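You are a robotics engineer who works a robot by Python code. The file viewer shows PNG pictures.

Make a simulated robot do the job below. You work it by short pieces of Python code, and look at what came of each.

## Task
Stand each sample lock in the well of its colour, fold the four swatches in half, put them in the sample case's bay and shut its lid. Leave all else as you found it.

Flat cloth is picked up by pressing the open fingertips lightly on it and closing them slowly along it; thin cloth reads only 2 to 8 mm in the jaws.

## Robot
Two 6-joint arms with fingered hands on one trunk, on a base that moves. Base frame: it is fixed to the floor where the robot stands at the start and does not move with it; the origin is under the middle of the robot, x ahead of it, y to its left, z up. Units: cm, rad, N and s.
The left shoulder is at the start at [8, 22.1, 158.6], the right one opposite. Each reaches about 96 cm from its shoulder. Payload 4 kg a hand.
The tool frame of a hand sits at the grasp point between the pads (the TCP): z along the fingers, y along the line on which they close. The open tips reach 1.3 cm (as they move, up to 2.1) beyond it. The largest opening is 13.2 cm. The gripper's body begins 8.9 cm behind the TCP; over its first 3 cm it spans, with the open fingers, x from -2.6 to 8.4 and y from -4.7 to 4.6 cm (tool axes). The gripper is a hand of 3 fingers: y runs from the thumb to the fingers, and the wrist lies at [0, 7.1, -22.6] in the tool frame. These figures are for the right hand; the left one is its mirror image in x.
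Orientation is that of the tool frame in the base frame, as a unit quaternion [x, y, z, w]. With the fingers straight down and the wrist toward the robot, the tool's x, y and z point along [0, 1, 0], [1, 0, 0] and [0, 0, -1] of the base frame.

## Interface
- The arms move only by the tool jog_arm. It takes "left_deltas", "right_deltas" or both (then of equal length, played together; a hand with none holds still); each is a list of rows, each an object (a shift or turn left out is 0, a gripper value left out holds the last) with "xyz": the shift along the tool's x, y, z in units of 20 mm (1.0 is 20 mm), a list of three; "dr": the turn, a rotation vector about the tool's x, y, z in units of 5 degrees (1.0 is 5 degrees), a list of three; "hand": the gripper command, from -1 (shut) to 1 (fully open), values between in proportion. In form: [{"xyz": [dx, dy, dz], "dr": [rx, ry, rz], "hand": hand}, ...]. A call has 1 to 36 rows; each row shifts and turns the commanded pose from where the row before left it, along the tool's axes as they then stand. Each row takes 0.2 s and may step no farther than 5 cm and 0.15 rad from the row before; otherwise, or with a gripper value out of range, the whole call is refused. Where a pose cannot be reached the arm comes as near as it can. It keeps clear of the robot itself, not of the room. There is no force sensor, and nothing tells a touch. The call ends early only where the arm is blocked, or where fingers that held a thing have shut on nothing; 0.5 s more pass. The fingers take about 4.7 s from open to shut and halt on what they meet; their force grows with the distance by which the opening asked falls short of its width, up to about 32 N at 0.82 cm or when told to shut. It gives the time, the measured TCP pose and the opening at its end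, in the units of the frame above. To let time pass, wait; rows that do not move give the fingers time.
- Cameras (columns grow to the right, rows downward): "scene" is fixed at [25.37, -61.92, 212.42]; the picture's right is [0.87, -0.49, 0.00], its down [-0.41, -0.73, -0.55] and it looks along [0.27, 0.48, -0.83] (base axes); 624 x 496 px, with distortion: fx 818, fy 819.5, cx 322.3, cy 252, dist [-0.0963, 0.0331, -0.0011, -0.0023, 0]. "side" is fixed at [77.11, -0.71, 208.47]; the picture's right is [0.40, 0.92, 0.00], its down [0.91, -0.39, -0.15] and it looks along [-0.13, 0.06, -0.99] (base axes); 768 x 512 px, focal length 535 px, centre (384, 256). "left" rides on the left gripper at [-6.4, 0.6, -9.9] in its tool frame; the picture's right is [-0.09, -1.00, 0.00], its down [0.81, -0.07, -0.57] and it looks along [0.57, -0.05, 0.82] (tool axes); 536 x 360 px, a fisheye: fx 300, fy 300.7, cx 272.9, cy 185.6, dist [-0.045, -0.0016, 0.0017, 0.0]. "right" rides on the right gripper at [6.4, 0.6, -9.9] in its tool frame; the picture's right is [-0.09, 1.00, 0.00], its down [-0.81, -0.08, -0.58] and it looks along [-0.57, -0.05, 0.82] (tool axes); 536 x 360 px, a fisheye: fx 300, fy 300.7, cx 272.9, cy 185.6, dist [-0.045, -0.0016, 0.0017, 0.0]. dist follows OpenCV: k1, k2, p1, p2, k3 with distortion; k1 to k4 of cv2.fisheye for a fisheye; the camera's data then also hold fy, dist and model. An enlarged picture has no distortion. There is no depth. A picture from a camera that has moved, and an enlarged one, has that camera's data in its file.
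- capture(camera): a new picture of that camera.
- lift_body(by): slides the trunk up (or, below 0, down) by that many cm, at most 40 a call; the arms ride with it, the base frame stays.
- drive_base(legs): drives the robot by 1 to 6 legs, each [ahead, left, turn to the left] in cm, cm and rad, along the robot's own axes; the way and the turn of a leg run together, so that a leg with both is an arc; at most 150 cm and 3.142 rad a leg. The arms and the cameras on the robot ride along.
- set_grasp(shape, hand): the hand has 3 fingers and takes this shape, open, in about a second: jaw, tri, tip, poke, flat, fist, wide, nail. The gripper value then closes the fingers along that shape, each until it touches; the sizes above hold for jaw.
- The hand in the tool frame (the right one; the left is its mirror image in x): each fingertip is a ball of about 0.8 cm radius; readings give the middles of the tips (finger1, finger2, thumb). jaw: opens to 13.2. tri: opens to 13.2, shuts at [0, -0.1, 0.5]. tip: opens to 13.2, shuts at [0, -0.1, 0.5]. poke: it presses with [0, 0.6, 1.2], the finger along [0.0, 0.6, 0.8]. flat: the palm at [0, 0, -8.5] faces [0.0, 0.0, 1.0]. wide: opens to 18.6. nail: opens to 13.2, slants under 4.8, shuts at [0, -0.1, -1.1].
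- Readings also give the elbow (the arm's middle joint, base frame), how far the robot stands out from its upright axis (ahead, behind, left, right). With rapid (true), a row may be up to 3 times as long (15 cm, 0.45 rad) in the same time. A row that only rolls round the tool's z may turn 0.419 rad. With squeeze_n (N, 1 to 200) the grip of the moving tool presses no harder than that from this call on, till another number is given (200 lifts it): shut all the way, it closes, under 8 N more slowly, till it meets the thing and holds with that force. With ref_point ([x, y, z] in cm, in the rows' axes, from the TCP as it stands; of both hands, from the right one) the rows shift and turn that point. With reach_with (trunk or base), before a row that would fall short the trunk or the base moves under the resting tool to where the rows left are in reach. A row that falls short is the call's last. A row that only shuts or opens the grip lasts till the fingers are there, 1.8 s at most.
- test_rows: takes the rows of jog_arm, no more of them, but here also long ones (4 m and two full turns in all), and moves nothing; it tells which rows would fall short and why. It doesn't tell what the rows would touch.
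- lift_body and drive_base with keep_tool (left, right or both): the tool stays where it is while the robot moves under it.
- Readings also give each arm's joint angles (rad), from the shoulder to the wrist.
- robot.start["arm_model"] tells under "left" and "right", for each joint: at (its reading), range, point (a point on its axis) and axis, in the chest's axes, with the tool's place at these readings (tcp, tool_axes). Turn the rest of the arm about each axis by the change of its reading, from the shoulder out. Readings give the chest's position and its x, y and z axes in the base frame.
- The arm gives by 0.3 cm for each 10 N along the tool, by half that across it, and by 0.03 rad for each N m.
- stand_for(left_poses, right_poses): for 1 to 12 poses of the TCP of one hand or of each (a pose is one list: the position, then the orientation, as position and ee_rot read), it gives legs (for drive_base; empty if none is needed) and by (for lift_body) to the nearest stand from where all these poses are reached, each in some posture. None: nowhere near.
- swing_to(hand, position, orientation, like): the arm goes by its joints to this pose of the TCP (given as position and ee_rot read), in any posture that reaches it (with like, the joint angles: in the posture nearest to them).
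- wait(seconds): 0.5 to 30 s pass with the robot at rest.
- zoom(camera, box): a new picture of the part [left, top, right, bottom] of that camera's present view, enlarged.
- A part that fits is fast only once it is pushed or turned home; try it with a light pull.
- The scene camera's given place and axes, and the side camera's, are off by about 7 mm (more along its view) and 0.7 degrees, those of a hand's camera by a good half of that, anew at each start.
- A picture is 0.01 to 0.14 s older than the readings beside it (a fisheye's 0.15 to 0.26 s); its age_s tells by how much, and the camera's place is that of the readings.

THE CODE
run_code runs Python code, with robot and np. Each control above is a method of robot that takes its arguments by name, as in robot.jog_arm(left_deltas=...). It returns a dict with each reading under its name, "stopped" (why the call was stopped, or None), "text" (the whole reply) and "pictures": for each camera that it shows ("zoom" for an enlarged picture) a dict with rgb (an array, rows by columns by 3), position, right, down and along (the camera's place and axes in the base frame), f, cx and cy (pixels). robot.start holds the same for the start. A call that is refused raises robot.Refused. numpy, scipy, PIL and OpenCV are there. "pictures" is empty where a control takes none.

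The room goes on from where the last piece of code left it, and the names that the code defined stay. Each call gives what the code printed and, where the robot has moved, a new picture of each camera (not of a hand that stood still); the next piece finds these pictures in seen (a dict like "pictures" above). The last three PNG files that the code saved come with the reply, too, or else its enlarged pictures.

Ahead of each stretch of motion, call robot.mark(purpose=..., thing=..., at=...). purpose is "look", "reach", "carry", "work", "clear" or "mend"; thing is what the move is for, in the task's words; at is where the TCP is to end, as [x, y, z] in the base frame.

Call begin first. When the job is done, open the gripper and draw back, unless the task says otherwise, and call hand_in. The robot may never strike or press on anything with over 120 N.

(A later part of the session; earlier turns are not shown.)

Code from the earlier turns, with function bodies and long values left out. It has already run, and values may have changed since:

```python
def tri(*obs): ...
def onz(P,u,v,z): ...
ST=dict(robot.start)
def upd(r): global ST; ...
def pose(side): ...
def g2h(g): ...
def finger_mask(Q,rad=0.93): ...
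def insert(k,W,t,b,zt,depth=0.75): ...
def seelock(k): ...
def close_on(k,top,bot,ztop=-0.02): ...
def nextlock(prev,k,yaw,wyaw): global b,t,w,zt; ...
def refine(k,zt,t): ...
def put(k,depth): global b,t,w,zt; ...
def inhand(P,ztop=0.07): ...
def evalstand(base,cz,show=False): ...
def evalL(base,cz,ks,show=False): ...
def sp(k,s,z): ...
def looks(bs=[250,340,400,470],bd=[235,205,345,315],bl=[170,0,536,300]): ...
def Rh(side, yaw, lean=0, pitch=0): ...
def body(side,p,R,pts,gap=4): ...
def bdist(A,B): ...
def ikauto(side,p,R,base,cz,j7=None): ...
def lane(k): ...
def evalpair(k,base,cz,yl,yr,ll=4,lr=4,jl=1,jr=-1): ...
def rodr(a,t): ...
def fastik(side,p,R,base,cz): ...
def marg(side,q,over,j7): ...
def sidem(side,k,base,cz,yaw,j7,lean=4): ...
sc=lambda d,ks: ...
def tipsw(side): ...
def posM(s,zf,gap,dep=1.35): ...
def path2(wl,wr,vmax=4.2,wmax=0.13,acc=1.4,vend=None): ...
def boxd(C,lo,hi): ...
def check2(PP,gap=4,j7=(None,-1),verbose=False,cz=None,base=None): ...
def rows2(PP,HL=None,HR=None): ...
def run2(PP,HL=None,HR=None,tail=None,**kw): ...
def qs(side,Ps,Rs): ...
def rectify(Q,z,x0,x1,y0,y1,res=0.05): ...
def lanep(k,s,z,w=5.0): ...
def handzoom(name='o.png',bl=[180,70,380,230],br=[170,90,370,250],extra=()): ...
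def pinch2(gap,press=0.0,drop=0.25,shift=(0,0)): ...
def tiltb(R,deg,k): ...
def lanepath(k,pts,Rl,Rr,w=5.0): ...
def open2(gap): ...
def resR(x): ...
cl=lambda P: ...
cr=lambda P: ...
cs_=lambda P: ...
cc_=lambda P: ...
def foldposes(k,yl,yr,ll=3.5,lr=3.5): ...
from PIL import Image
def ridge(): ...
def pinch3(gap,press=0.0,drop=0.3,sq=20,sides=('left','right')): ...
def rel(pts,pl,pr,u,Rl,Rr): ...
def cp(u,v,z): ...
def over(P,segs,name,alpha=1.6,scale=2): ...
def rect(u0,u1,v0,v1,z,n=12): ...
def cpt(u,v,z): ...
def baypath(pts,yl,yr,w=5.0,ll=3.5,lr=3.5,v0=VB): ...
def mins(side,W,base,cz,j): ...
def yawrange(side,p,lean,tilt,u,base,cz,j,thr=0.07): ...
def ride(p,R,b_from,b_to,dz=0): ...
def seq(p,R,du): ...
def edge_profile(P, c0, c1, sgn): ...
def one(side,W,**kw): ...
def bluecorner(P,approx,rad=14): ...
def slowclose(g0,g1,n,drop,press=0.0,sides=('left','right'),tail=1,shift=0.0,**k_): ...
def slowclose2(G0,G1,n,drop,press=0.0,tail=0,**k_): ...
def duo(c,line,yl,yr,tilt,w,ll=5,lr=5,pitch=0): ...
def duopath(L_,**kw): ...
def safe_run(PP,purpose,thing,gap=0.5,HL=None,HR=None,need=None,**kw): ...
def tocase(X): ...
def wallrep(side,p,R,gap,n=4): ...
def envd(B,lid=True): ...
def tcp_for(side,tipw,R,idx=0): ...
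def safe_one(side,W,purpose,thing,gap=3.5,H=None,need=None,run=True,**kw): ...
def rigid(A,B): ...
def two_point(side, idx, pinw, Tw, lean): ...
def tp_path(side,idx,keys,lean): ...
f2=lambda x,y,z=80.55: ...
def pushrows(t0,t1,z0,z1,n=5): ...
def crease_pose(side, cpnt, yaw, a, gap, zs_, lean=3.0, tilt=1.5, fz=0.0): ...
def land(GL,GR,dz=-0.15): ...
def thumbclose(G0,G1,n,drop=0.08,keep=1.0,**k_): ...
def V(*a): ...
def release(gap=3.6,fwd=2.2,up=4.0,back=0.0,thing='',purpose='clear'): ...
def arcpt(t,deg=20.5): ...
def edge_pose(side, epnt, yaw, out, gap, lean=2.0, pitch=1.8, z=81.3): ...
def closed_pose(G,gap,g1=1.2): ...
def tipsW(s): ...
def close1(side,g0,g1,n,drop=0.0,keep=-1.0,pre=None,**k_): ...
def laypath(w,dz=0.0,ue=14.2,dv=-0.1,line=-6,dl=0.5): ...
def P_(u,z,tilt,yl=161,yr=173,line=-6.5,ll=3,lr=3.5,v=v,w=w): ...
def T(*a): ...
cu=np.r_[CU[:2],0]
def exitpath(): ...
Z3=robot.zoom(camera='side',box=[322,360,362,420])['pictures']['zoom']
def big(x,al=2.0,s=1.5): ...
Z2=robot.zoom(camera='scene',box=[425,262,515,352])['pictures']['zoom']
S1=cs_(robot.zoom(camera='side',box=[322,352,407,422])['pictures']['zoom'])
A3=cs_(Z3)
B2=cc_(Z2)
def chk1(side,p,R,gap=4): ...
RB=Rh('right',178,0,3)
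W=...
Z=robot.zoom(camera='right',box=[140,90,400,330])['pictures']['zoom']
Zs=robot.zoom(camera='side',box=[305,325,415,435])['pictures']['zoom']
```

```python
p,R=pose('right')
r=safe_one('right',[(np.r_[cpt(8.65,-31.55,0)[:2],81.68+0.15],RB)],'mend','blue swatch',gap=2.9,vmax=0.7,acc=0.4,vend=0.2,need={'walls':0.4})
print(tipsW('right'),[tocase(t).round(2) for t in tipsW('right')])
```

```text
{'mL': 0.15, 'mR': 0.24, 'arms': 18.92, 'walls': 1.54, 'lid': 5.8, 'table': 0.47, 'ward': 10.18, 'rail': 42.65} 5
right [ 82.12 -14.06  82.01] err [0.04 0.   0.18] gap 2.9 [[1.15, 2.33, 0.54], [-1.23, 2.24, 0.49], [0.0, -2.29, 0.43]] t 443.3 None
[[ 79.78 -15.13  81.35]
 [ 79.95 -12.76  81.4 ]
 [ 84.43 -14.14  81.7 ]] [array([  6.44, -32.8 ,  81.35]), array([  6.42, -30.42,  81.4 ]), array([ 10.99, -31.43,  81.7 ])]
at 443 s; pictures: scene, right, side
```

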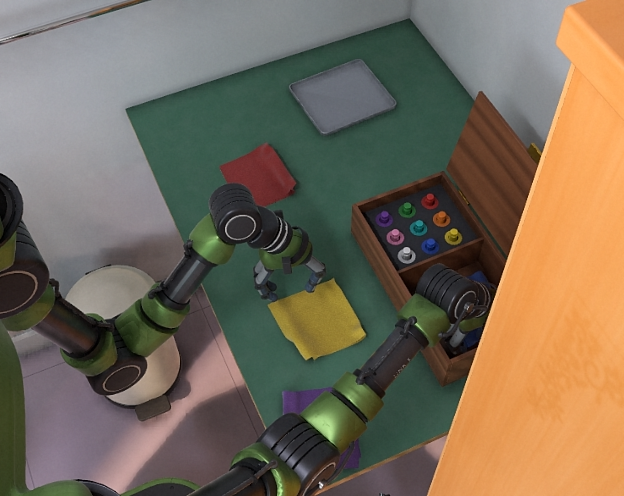

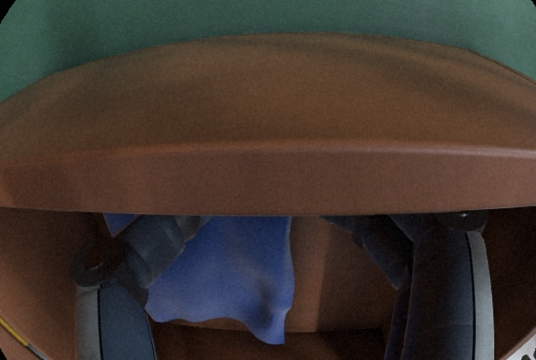

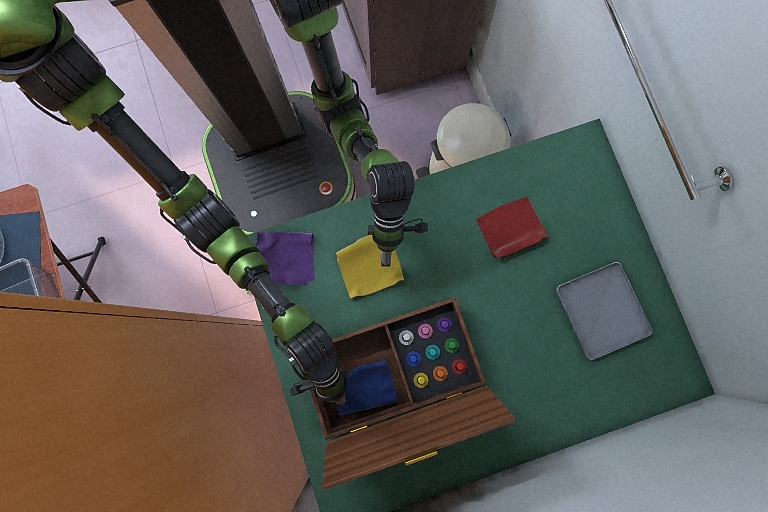

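```python
r=close1('right',2.9,1.3,5,pre=([0,0,-0.3],0.0))
print([tocase(t).round(2) for t in tipsW('right')])
Zs=robot.zoom(camera='side',box=[320,355,400,435])['pictures']['zoom'];Zc=robot.zoom(camera='scene',box=[420,270,510,370])['pictures']['zoom'];Z=robot.zoom(camera='right',box=[160,190,380,360])['pictures']['zoom']
Image.fromarray(np.hstack([big(x,2.2,1.0) for x in (Z,Zs,Zc)])).save('o.png')
```

```text
right [82.93, -14.07, 81.67] 1.46 [[1.23, 0.81, 0.14], [-1.17, 0.85, 0.16], [-0.02, -0.84, 0.0]] [[ 82.09 -15.27  81.49]
 [ 82.13 -12.87  81.47]
 [ 83.77 -14.08  81.71]] 445.3 None
[array([  8.76, -32.75,  81.49]), array([  8.6 , -30.36,  81.47]), array([ 10.33, -31.43,  81.71])]
at 446 s; pictures: scene, right, side, o.png
```

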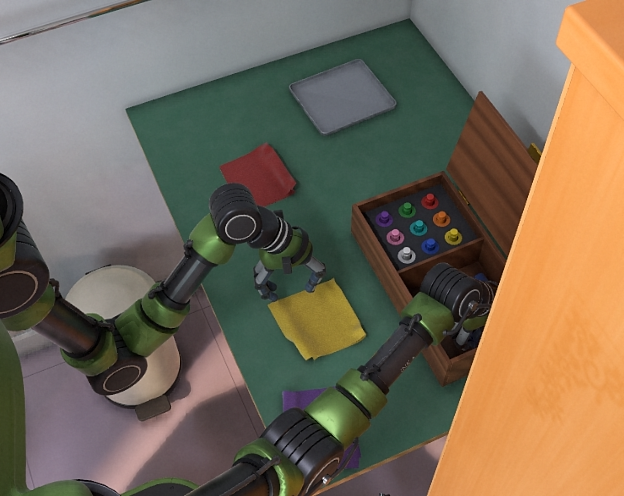

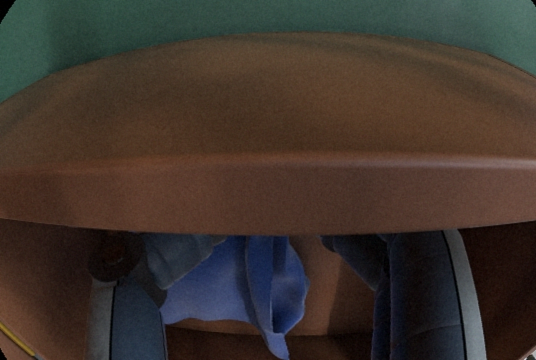

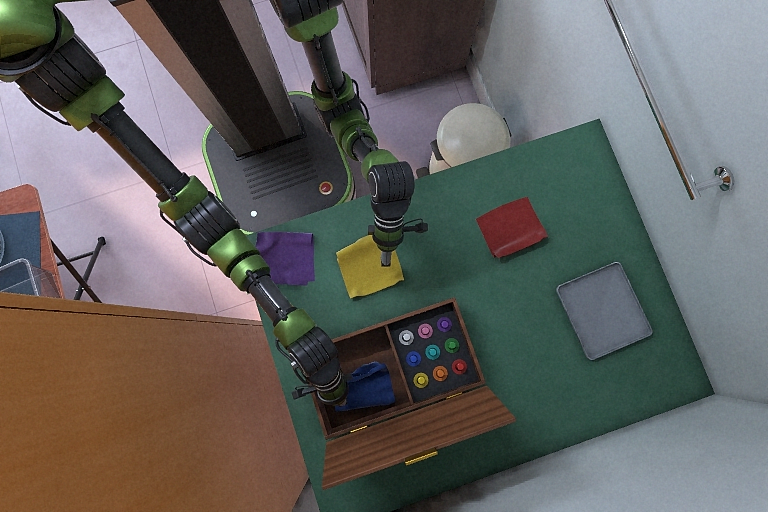

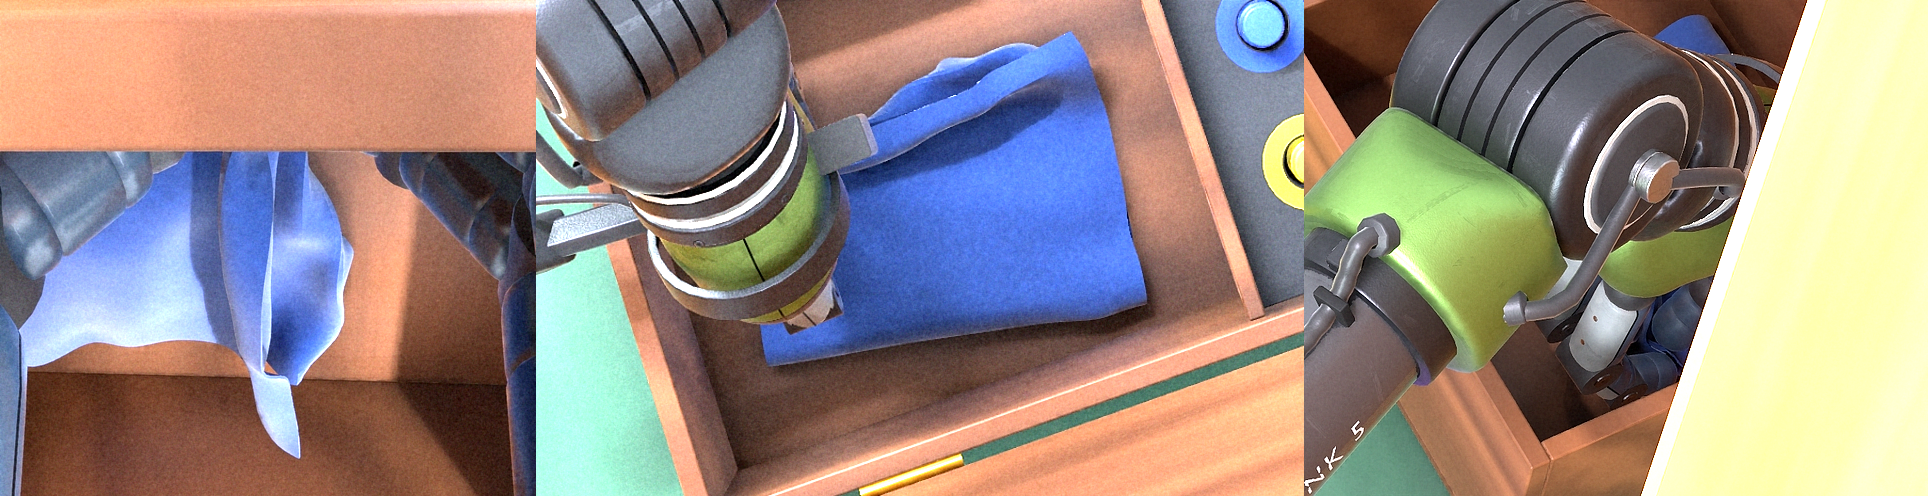

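```python
Zs=robot.zoom(camera='side',box=[345,355,400,392])['pictures']['zoom'];Z=robot.zoom(camera='right',box=[215,230,345,360])['pictures']['zoom']
Image.fromarray(np.hstack([big(x,2.2,1.5) for x in (Z,Zs)])).save('o.png');print(Z['rgb'].shape,Zs['rgb'].shape)
```

```text
(536, 536, 3) (512, 768, 3)
at 446 s; pictures: o.png
```

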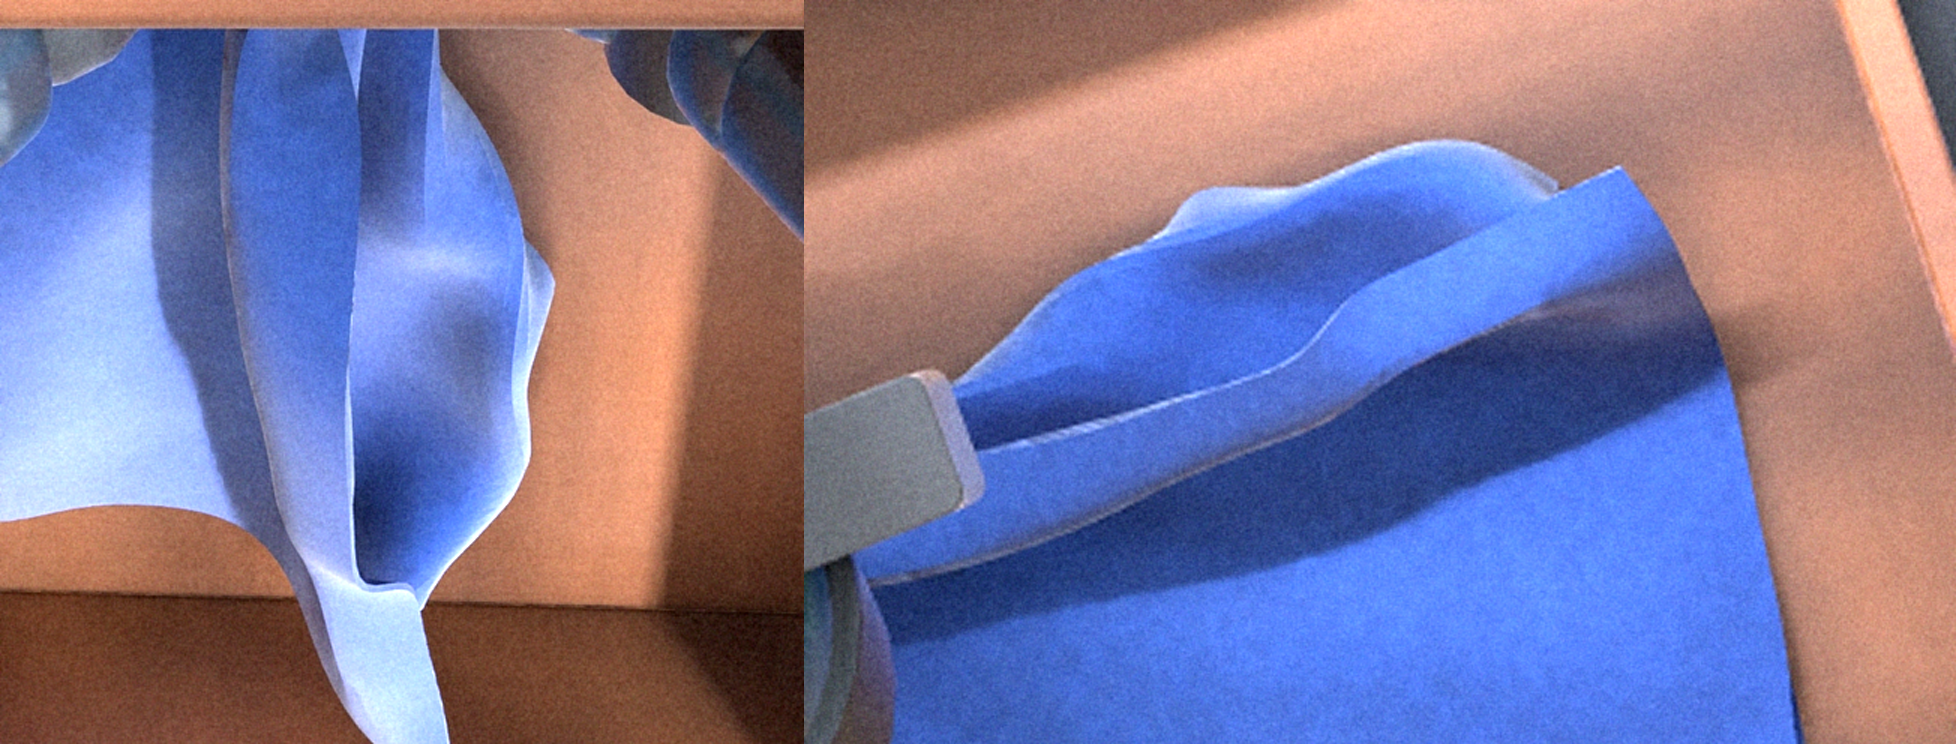

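```python
Zr=robot.zoom(camera='right',box=[160,190,380,360])['pictures']['zoom']
A=cr(Zr);C=cs_(Zs)
print('corner',T((A,299,457),(C,816/1.5,167/1.5)))
A2=cr(Z)
# kink of the top edge
print('kink',T((A2,357/1.5,580/1.5),(C,(1280-804)/1.5,368/1.5)),T((A2,414/1.5,590/1.5),(C,(1345-804)/1.5,300/1.5)))
print('bottom nose',T((A2,527/1.5,465/1.5),(C,(1440-804)/1.5,141/1.5)),T((A2,553/1.5,285/1.5),(C,(1200-804)/1.5,189/1.5)))
for uv in [(1620,167),(1500,228),(1400,272),(1345,300),(1280,368),(1150,410),(985,452),(1715,335),(1550,312),(1350,400)]:
    print(uv,[tocase(onz(C,(uv[0]-804)/1.5,uv[1]/1.5,z)).round(1) for z in (83.5,)])
for tilt in (0,6,12,18):
  for yl in (150,158,164):
    print(tilt,yl,chk1('left',cpt(9.5,-21.8,83.0),tiltb(Rh('left',yl,3),tilt,cu),3))
```

```text
corner (array([  9.04, -19.82,  84.12]), ([0.2, 0.2],))
kink (array([  9.71, -24.07,  83.97]), ([0.01, 0.01],)) (array([  9.23, -23.17,  83.59]), ([0.03, 0.03],))
bottom nose (array([  8.02, -21.69,  81.41]), ([0.03, 0.03],)) (array([  7.73, -24.44,  81.  ]), ([0.02, 0.02],))
(1620, 167) [array([  8.9, -19.8,  83.5])]
(1500, 228) [array([  9.1, -21.3,  83.5])]
(1400, 272) [array([  9.2, -22.5,  83.5])]
(1345, 300) [array([  9.3, -23.2,  83.5])]
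(1280, 368) [array([  9.7, -24.1,  83.5])]
(1150, 410) [array([  9.7, -25.6,  83.5])]
(985, 452) [array([  9.6, -27.5,  83.5])]
(1715, 335) [array([ 10.9, -19.4,  83.5])]
(1550, 312) [array([ 10.1, -21.1,  83.5])]
(1350, 400) [array([ 10.3, -23.5,  83.5])]
0 150 (np.float64(0.22), array([-0.11,  0.81,  0.  ,  1.  ,  0.29, -1.17,  2.78]), [(0.1, 'div', 'fa_mid'), (0.87, 'div', 'fa_dist'), (0.91, 'div', 'fa_base')])
0 158 (np.float64(0.06), array([-0.13,  0.79,  0.  ,  1.03,  0.19, -1.15,  2.94]), [(0.63, 'div', 'fa_mid'), (1.24, 'div', 'fa_base'), (1.27, 'div', 'fa_dist')])
0 164 (np.float64(-0.06), array([-0.14,  0.78,  0.  ,  1.05,  0.11, -1.14,  3.06]), [(1.07, 'div', 'fa_mid'), (1.54, 'div', 'fa_base'), (1.6, 'div', 'fa_dist')])
6 150 (np.float64(0.24), array([-0.11,  0.72,  0.  ,  1.14,  0.29, -1.12,  2.76]), [(0.1, 'div', 'fa_mid'), (0.68, 'div', 'fa_base'), (0.87, 'div', 'fa_dist')])
6 158 (np.float64(0.07), array([-0.13,  0.71,  0.  ,  1.16,  0.18, -1.09,  2.93]), [(0.63, 'div', 'fa_mid'), (1.02, 'div', 'fa_base'), (1.27, 'div', 'fa_dist')])
6 164 (np.float64(-0.06), array([-0.14,  0.7 ,  0.  ,  1.17,  0.1 , -1.08,  3.06]), [(1.07, 'div', 'fa_mid'), (1.33, 'div', 'fa_base'), (1.6, 'div', 'fa_dist')])
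12 150 (np.float64(0.26), array([-0.12,  0.65,  0.  ,  1.24,  0.29, -1.05,  2.74]), [(0.1, 'div', 'fa_mid'), (0.45, 'div', 'fa_base'), (0.87, 'div', 'fa_dist')])
12 158 (np.float64(0.09), array([-0.13,  0.63,  0.  ,  1.26,  0.18, -1.02,  2.91]), [(0.63, 'div', 'fa_mid'), (0.82, 'div', 'fa_base'), (1.27, 'div', 'fa_dist')])
12 164 (np.float64(-0.05), array([-0.14,  0.63,  0.  ,  1.27,  0.09, -1.01,  3.05]), [(1.07, 'div', 'fa_mid'), (1.15, 'div', 'fa_base'), (1.6, 'div', 'fa_dist')])
18 150 (np.float64(0.29), array([-0.12,  0.58,  0.  ,  1.33,  0.29, -0.97,  2.71]), [(0.1, 'div', 'fa_mid'), (0.28, 'div', 'fa_base'), (0.87, 'div', 'fa_dist')])
18 158 (np.float64(0.11), array([-0.14,  0.56,  0.  ,  1.35,  0.18, -0.93,  2.89]), [(0.63, 'div', 'fa_mid'), (0.7, 'div', 'fa_base'), (1.16, 'near', 'fb_base')])
18 164 (np.float64(-0.04), array([-0.15,  0.56,  0.  ,  1.35,  0.08, -0.91,  3.04]), [(1.06, 'div', 'fa_base'), (1.07, 'div', 'fa_mid'), (1.14, 'near', 'fb_base')])
at 446 s; pictures: 704_zoom.png
```

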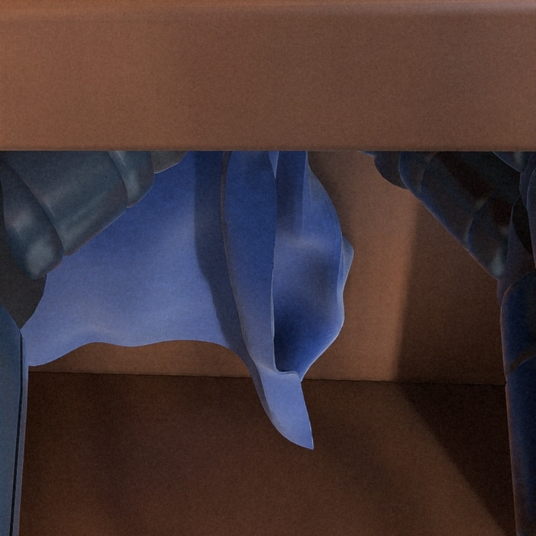

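```python
for lean,v_,tl in ((3,-22.1,3),(4,-22.2,3),(5,-22.3,3),(5,-22.3,8),(6,-22.4,8)):
    RLb=tiltb(Rh('left',158.5,lean),tl,cu)
    W=[(cpt(-11,-14,92.0),tiltb(Rh('left',154,5),6,cu)),(cpt(0,-19.5,93.2),tiltb(Rh('left',155,7),8,cu)),(cpt(8.6,-21.4,91.0),tiltb(Rh('left',157,lean+2),tl+2,cu)),(cpt(9.8,v_,87),RLb),(cpt(9.85,v_,83.3),RLb)]
    PP=one('left',W,vmax=3.4,acc=0.8,vend=0.4);print(lean,v_,tl,check2(PP,gap=3.2),wallrep('left',W[-1][0],RLb,3.2,2))
```

```text
3 -22.1 3 {'mL': 0.04, 'mR': 0.25, 'arms': 0.86, 'walls': 0.96, 'lid': 4.61, 'table': 0.3, 'ward': 10.01, 'rail': 42.76} [(0.96, 'div', 'fa_mid'), (1.57, 'div', 'fa_base')]
4 -22.2 3 {'mL': 0.04, 'mR': 0.25, 'arms': 0.99, 'walls': 0.98, 'lid': 4.59, 'table': 0.3, 'ward': 10.01, 'rail': 42.76} [(0.98, 'div', 'fa_mid'), (1.54, 'div', 'fa_base')]
5 -22.3 3 {'mL': 0.04, 'mR': 0.25, 'arms': 1.11, 'walls': 1.01, 'lid': 4.56, 'table': 0.3, 'ward': 10.01, 'rail': 42.76} [(1.01, 'div', 'fa_mid'), (1.5, 'div', 'fa_base')]
5 -22.3 8 {'mL': 0.05, 'mR': 0.25, 'arms': 1.24, 'walls': 1.01, 'lid': 5.0, 'table': 0.3, 'ward': 10.01, 'rail': 42.76} [(1.01, 'div', 'fa_mid'), (1.31, 'div', 'fa_base')]
6 -22.4 8 {'mL': 0.05, 'mR': 0.25, 'arms': 1.35, 'walls': 1.04, 'lid': 4.98, 'table': 0.3, 'ward': 10.01, 'rail': 42.76} [(1.04, 'div', 'fa_mid'), (1.28, 'div', 'fa_base')]
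at 446 s; pictures: none, as the robot has not moved
```

```python
lean,v_,tl=5,-22.3,6
RLb=tiltb(Rh('left',158,lean),tl,cu)
W=[(cpt(-11,-14,92.0),tiltb(Rh('left',154,5),6,cu)),(cpt(0,-19.5,93.2),tiltb(Rh('left',155,7),8,cu)),(cpt(8.6,-21.4,91.0),tiltb(Rh('left',157,lean+2),tl+2,cu)),(cpt(9.8,v_,87.5),RLb),(cpt(9.85,v_,85.6),RLb)]
r=safe_one('left',W,'mend','blue swatch',gap=3.2,H=3.2,vmax=3.4,acc=0.8,vend=0.5)
print([tocase(t).round(2) for t in tipsW('left')])
L=handzoom('o.png',bl=[140,60,400,300],br=[160,190,380,360],extra=[('side',[320,345,410,435])])
```

```text
{'mL': 0.05, 'mR': 0.25, 'arms': 2.33, 'walls': 1.08, 'lid': 5.05, 'table': 0.3, 'ward': 10.01, 'rail': 42.75} 17
left [84.1  -4.95 85.5 ] err [ 0.06 -0.01 -0.1 ] gap 3.28 [[-1.22, 2.4, 0.48], [1.17, 2.46, 0.54], [-0.06, -2.58, 0.38]] t 449.8 None
[array([  8.03, -20.47,  84.72]), array([  7.26, -22.73,  84.8 ]), array([ 12.41, -23.05,  85.36])]
at 450 s; pictures: scene, left, side, o.png
```

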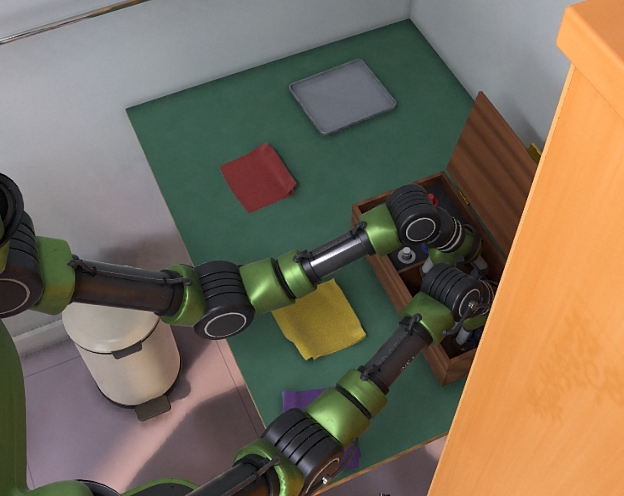

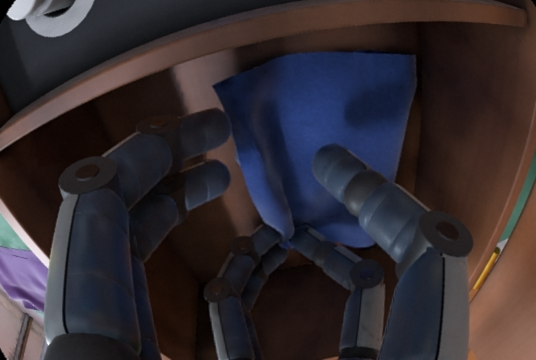

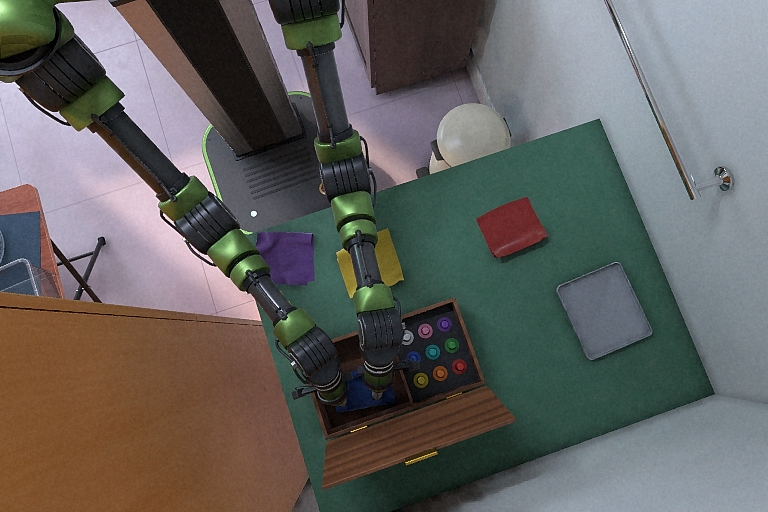

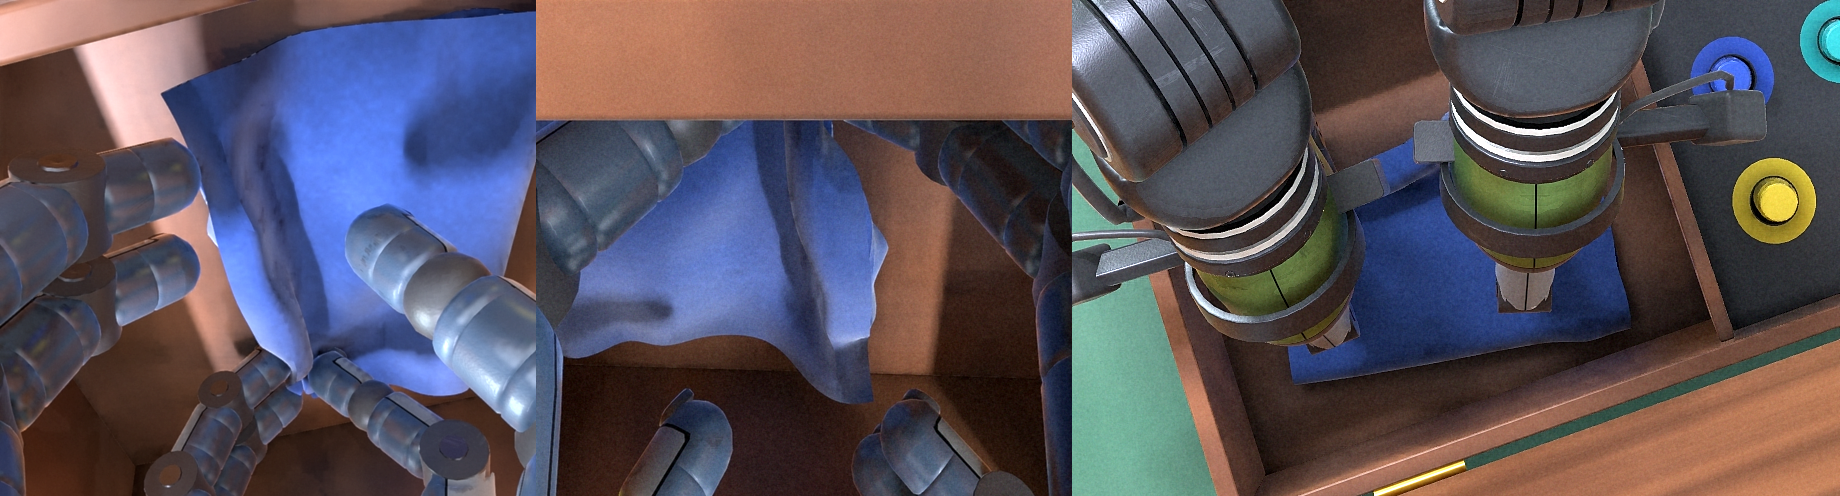

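```python
r=upd(robot.jog_arm(right_deltas=[{'hand':-1}],squeeze_n=10));print(ST['right_position'],ST['right_finger_gap'],ST['right_fingertips'],r['stopped'])
r=safe_one('right',[(cpt(9.7,-31.5,86.0),tiltb(Rh('right',177,3,0),5,cu))],'mend','blue swatch',gap=2.0,vmax=0.9,acc=0.4)
L=handzoom('o.png',bl=[140,60,400,300],br=[140,110,400,350],extra=[('side',[320,345,410,435])])
```

```text
[82.99, -14.08, 81.75] 0.78 [[1.25, 0.83, 0.34], [-1.17, 0.7, 0.37], [-0.01, -0.71, 0.07]] None
{'mL': 0.06, 'mR': 0.25, 'arms': 1.29, 'walls': 1.12, 'lid': 5.02, 'table': 0.61, 'ward': 9.6, 'rail': 49.53} 7
right [ 83.04 -14.19  85.77] err [-0.09 -0.09 -0.23] gap 0.59 [[1.21, 0.66, 0.35], [-1.17, 0.7, 0.37], [-0.04, -0.65, 0.04]] t 452.5 None
at 453 s; pictures: scene, right, side, o.png
```

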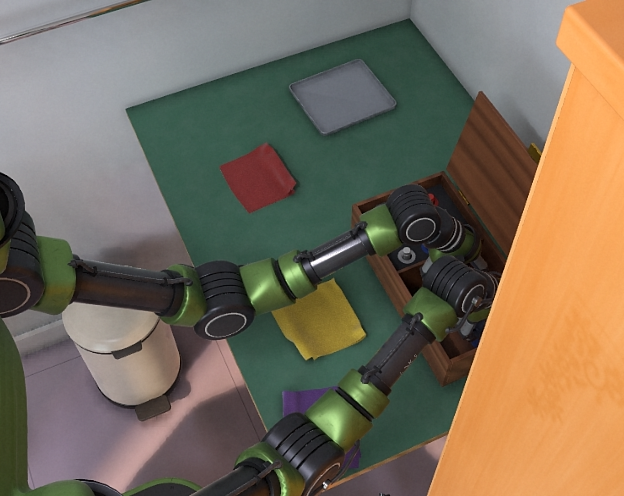

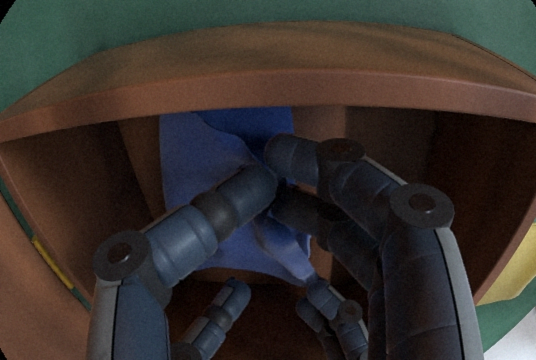

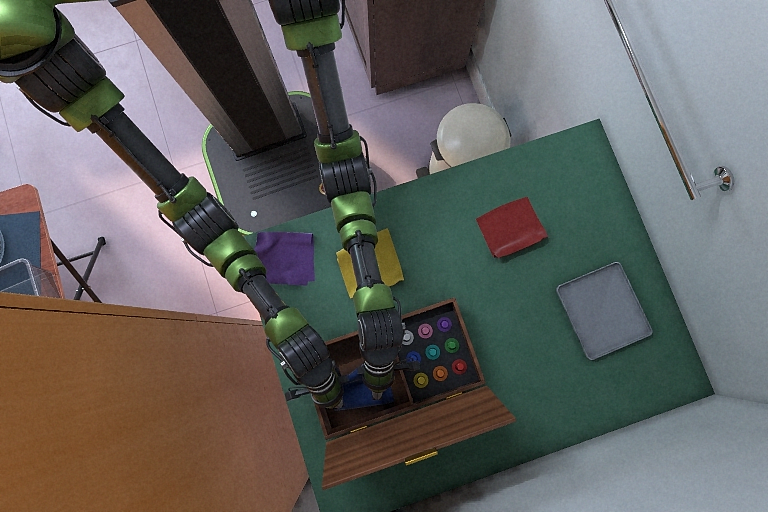

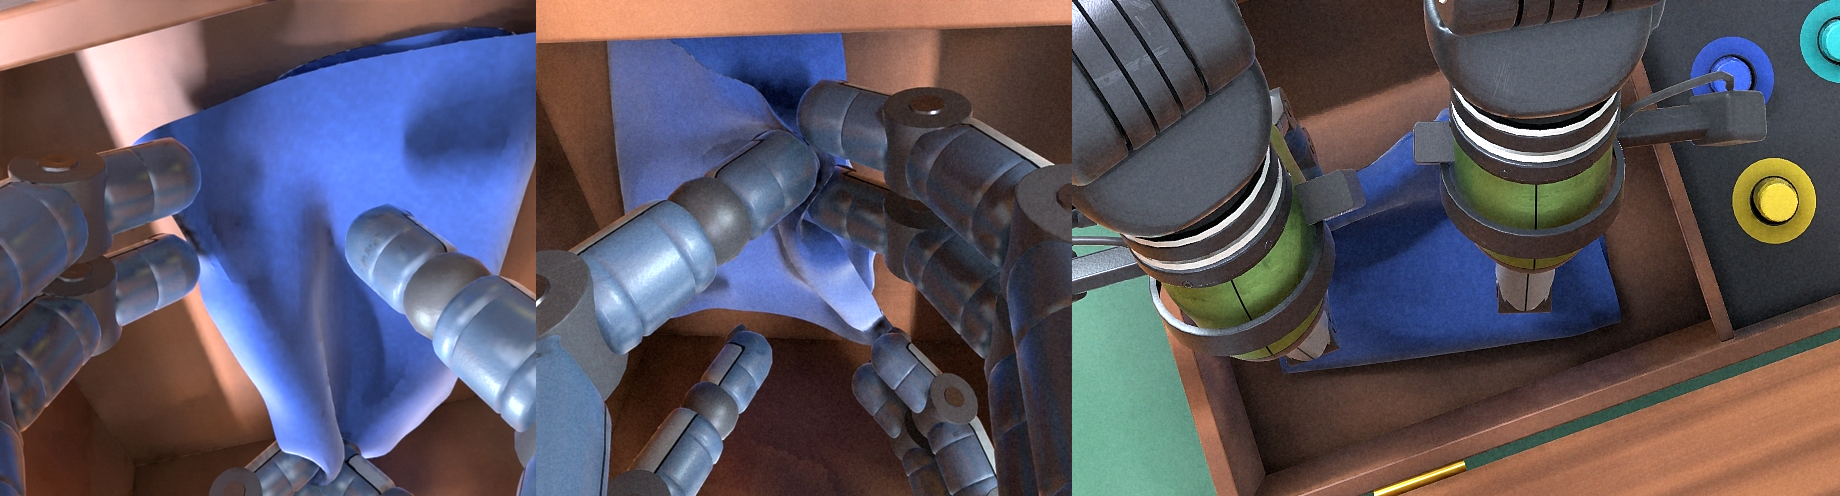

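```python
Za=robot.zoom(camera='left',box=[170,90,330,250])['pictures']['zoom'];Zb=robot.zoom(camera='right',box=[230,200,370,340])['pictures']['zoom'];Zc=robot.zoom(camera='scene',box=[425,250,495,320])['pictures']['zoom']
Image.fromarray(np.hstack([big(x,2.2,1.25) for x in (Za,Zb,Zc)])).save('o.png')
A,B,C=cl(L[0]),cr(L[1]),cs_(L[2])
def curve_match(P1,pts1,P2,poly2):
    # for each point in view 1 find the best point on a polyline in view 2
    poly=np.array(poly2,float);dense=np.vstack([poly[i]+(poly[i+1]-poly[i])*t for i in range(len(poly)-1) for t in np.linspace(0,1,40)])
    out=[]
    for uv in pts1:
        best=min(((tri((P1,*uv),(P2,*q)),q) for q in dense),key=lambda x:x[0][1][0])
        out.append((uv,tocase(best[0][0]).round(2),best[0][1][0],best[1].round()))
    return out
for o in curve_match(A,[(197,255),(215,320),(245,380),(275,440)],C,[(270,185),(300,170),(345,130),(373,108)]): print(o)
```

```text
((197, 255), array([  7.52, -24.52,  82.11]), 0.07, array([373., 108.]))
((215, 320), array([  7.78, -25.27,  84.23]), 0.0, array([356., 122.]))
((245, 380), array([  8.26, -26.55,  85.44]), 0.01, array([328., 145.]))
((275, 440), array([  8.73, -27.74,  86.67]), 0.01, array([301., 169.]))
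at 454 s; pictures: none, as the robot has not moved
```

```python
Image.fromarray(np.hstack([big(x,2.2,1.15) for x in (Za,Zb,Zc)])).save('o.png')
```

```text
at 454 s; pictures: o.png
```

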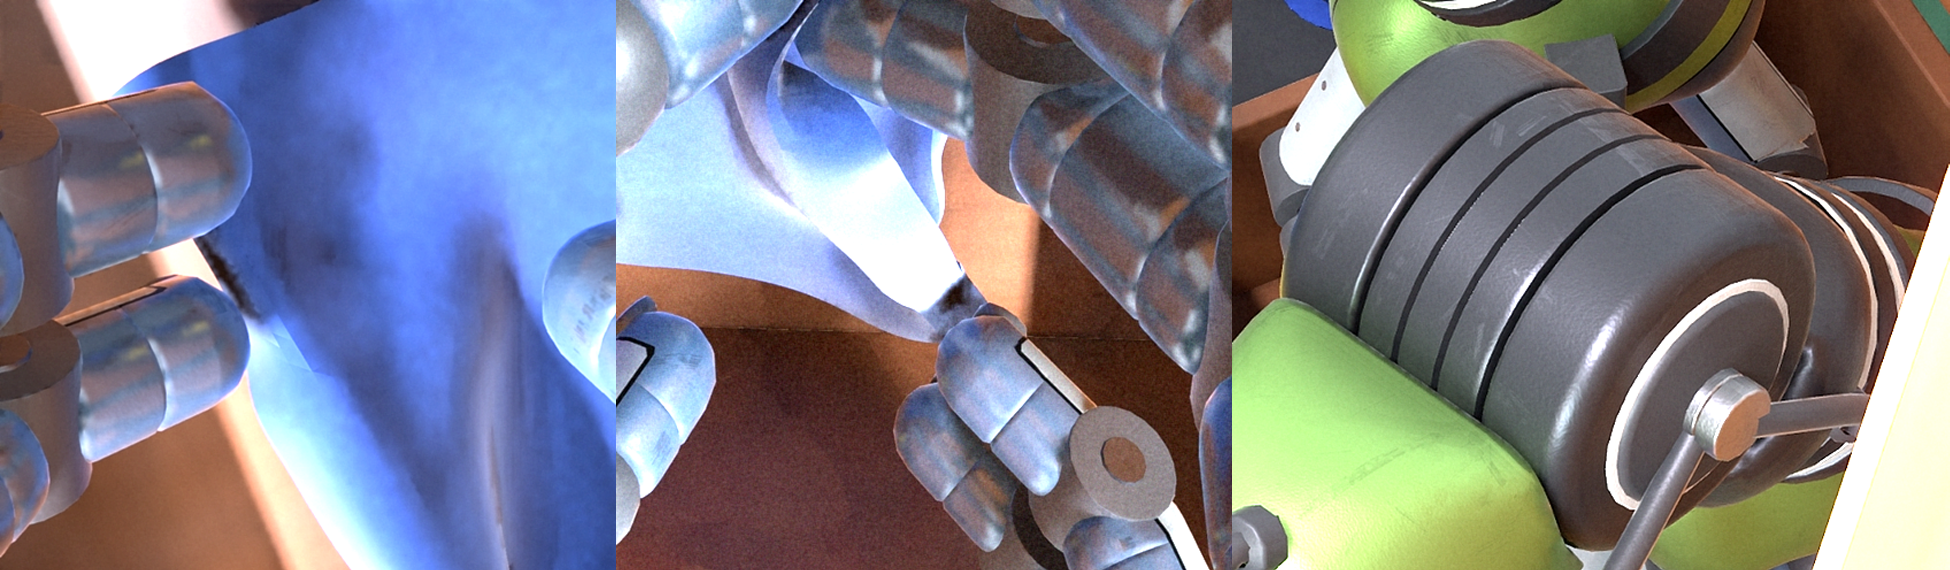

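```python
PP=path2([(cpt(8.7,-22.4,85.3),tiltb(Rh('left',157,5),4,cu))],[(cpt(10.2,-31.0,90.0),tiltb(Rh('right',176,8,0),8,cu))],vmax=1.0,acc=0.4)
r=safe_run(PP,'mend','blue swatch',gap=3.2)
print([tocase(t).round(2) for t in tipsW('left')])
L=handzoom('o.png',bl=[140,80,400,320],br=[140,90,400,330],extra=[('side',[320,345,410,435])])
```

```text
{'mL': 0.06, 'mR': 0.25, 'arms': 1.51, 'walls': 1.05, 'lid': 4.96, 'table': 3.82, 'ward': 9.02, 'rail': 49.54} 7
left [82.89 -4.93 85.31] err [0.   0.02 0.01] ang 0.007 gap 3.28 [[-1.22, 2.4, 0.48], [1.17, 2.46, 0.54], [-0.06, -2.58, 0.38]]
right [ 83.67 -13.59  89.97] err [-0.    0.05 -0.03] ang 0.003 gap 0.59 [[1.21, 0.66, 0.35], [-1.17, 0.7, 0.37], [-0.04, -0.65, 0.04]]
rows 7 t 455.6 stopped None
[array([  6.82, -20.53,  84.59]), array([  6.03, -22.78,  84.68]), array([ 11.18, -23.15,  85.1 ])]
at 456 s; pictures: scene, right, left, side, o.png
```

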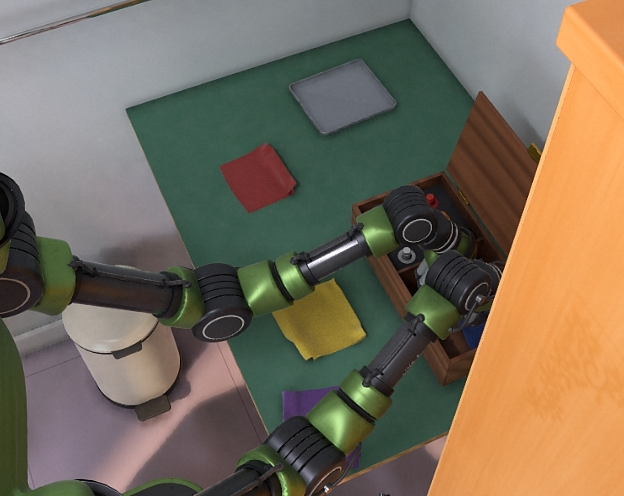

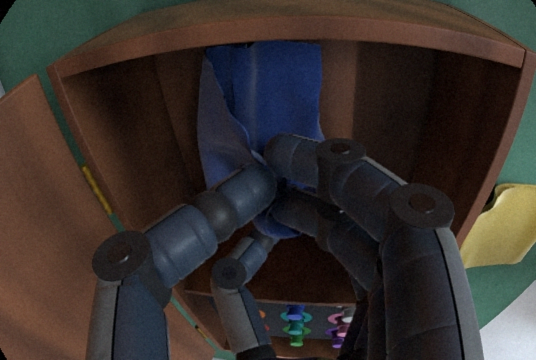

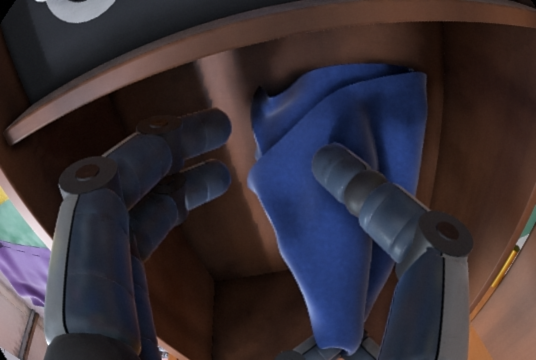

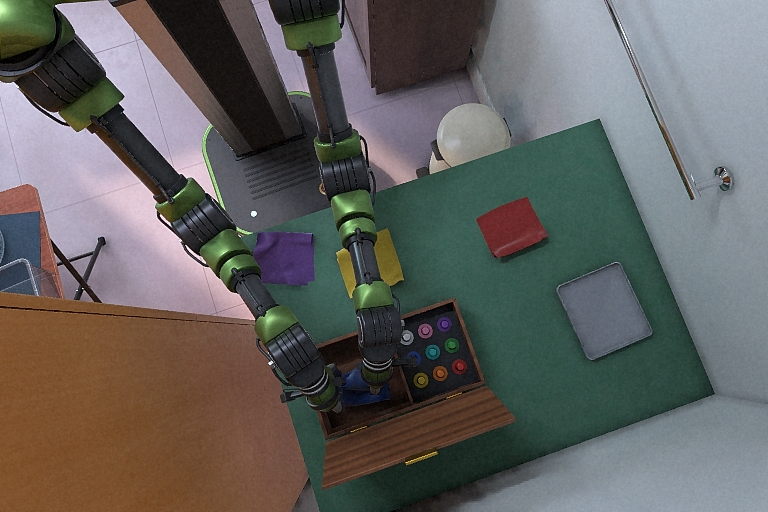

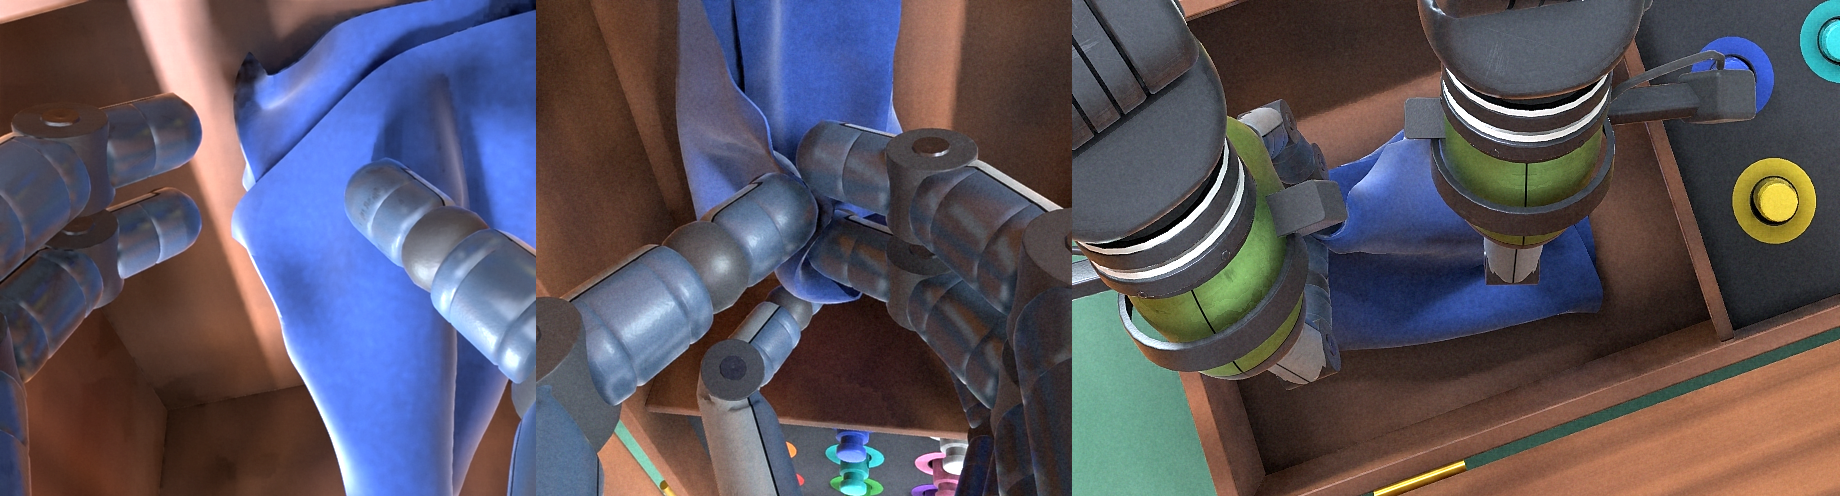

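```python
for z in (96,100,103,106,108):
    print('R',z,[(tl,chk1('right',cpt(11,-31,z),tiltb(Rh('right',174,15),tl,cu),1)[0]) for tl in (0,10,20,30,40)])
for z in (90,93,96,100,104,107):
    print('L',z,[(tl,ln,chk1('left',cpt(11,-23,z),tiltb(Rh('left',158,ln),tl,cu),1)[0]) for tl in (5,15,25,35) for ln in (5,25)])
print(yawrange('left',cpt(11,-24,93),25,12,cu,ST['robot x, y, heading'],ST['chest position'][2],1))
```

```text
R 96 [(0, np.float64(0.28)), (10, np.float64(0.28)), (20, np.float64(0.28)), (30, np.float64(0.29)), (40, np.float64(0.33))]
R 100 [(0, np.float64(0.28)), (10, np.float64(0.27)), (20, np.float64(0.27)), (30, np.float64(0.27)), (40, np.float64(0.29))]
R 103 [(0, np.float64(0.28)), (10, np.float64(0.27)), (20, np.float64(0.26)), (30, np.float64(0.26)), (40, np.float64(0.27))]
R 106 [(0, np.float64(0.28)), (10, np.float64(0.27)), (20, np.float64(0.25)), (30, np.float64(0.24)), (40, np.float64(0.25))]
R 108 [(0, np.float64(0.28)), (10, np.float64(0.26)), (20, np.float64(0.25)), (30, np.float64(0.24)), (40, np.float64(0.24))]
L 90 [(5, 5, np.float64(0.03)), (5, 25, np.float64(0.06)), (15, 5, np.float64(0.06)), (15, 25, np.float64(0.12)), (25, 5, np.float64(0.1)), (25, 25, np.float64(0.21)), (35, 5, np.float64(0.15)), (35, 25, np.float64(0.34))]
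L 93 [(5, 5, np.float64(0.02)), (5, 25, np.float64(0.02)), (15, 5, np.float64(0.05)), (15, 25, np.float64(0.08)), (25, 5, np.float64(0.08)), (25, 25, np.float64(0.16)), (35, 5, np.float64(0.13)), (35, 25, np.float64(0.29))]
L 96 [(5, 5, np.float64(0.01)), (5, 25, np.float64(-0.02)), (15, 5, np.float64(0.03)), (15, 25, np.float64(0.04)), (25, 5, np.float64(0.07)), (25, 25, np.float64(0.12)), (35, 5, np.float64(0.11)), (35, 25, np.float64(0.23))]
L 100 [(5, 5, np.float64(-0.01)), (5, 25, np.float64(-0.05)), (15, 5, np.float64(0.02)), (15, 25, np.float64(-0.0)), (25, 5, np.float64(0.05)), (25, 25, np.float64(0.07)), (35, 5, np.float64(0.09)), (35, 25, np.float64(0.17))]
L 104 [(5, 5, np.float64(-0.02)), (5, 25, np.float64(-0.09)), (15, 5, np.float64(0.01)), (15, 25, np.float64(-0.04)), (25, 5, np.float64(0.04)), (25, 25, np.float64(0.02)), (35, 5, np.float64(0.08)), (35, 25, np.float64(0.12))]
L 107 [(5, 5, np.float64(-0.03)), (5, 25, np.float64(-0.11)), (15, 5, np.float64(-0.0)), (15, 25, np.float64(-0.07)), (25, 5, np.float64(0.03)), (25, 25, np.float64(-0.0)), (35, 5, np.float64(0.07)), (35, 25, np.float64(0.08))]
(124, 156)
at 456 s; pictures: none, as the robot has not moved
```

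```python
WL=[(cpt(8.7,-22.0,89.5),tiltb(Rh('left',155,7),5,cu)),(cpt(9.0,-20.0,93.5),tiltb(Rh('left',153,14),8,cu)),(cpt(9.5,-19.5,96.0),tiltb(Rh('left',152,18),8,cu))]
WR=[(cpt(10.3,-31.0,94.5),tiltb(Rh('right',175,12,0),8,cu)),(cpt(10.5,-30.8,99.5),tiltb(Rh('right',174,16,0),8,cu)),(cpt(10.5,-30.5,103.5),tiltb(Rh('right',173,18,0),8,cu))]
PP=path2(WL,WR,vmax=1.7,acc=0.4)
n=len(PP[0][0])
r=safe_run(PP,'mend','blue swatch',gap=3.2,HL=[None]*(n//2)+[g2h(4.5)]*(n-n//2))
print([tocase(t).round(2) for t in tipsW('left')])
L=handzoom('o.png',bl=[100,60,460,360],br=[140,30,400,270],extra=[('side',[300,335,410,435])])
```

```text
{'mL': 0.06, 'mR': 0.26, 'arms': 3.97, 'walls': 1.1, 'lid': 5.82, 'table': 4.02, 'ward': 7.3, 'rail': 45.6} 13
left [83.95 -2.13 95.95] err [ 0.03 -0.   -0.05] ang 0.012 gap 4.5 [[-1.26, 3.08, 0.46], [1.25, 3.06, 0.51], [0.01, -3.11, 0.36]]
right [ 84.04 -13.16 103.5 ] err [ 0.03  0.01 -0.  ] ang 0.004 gap 0.59 [[1.21, 0.66, 0.35], [-1.17, 0.7, 0.37], [-0.04, -0.65, 0.04]]
rows 13 t 458.7 stopped None
[array([  7.26, -17.3 ,  94.83]), array([  6.23, -19.51,  95.4 ]), array([ 12.36, -20.85,  95.98])]
at 459 s; pictures: scene, right, left, side, o.png
```

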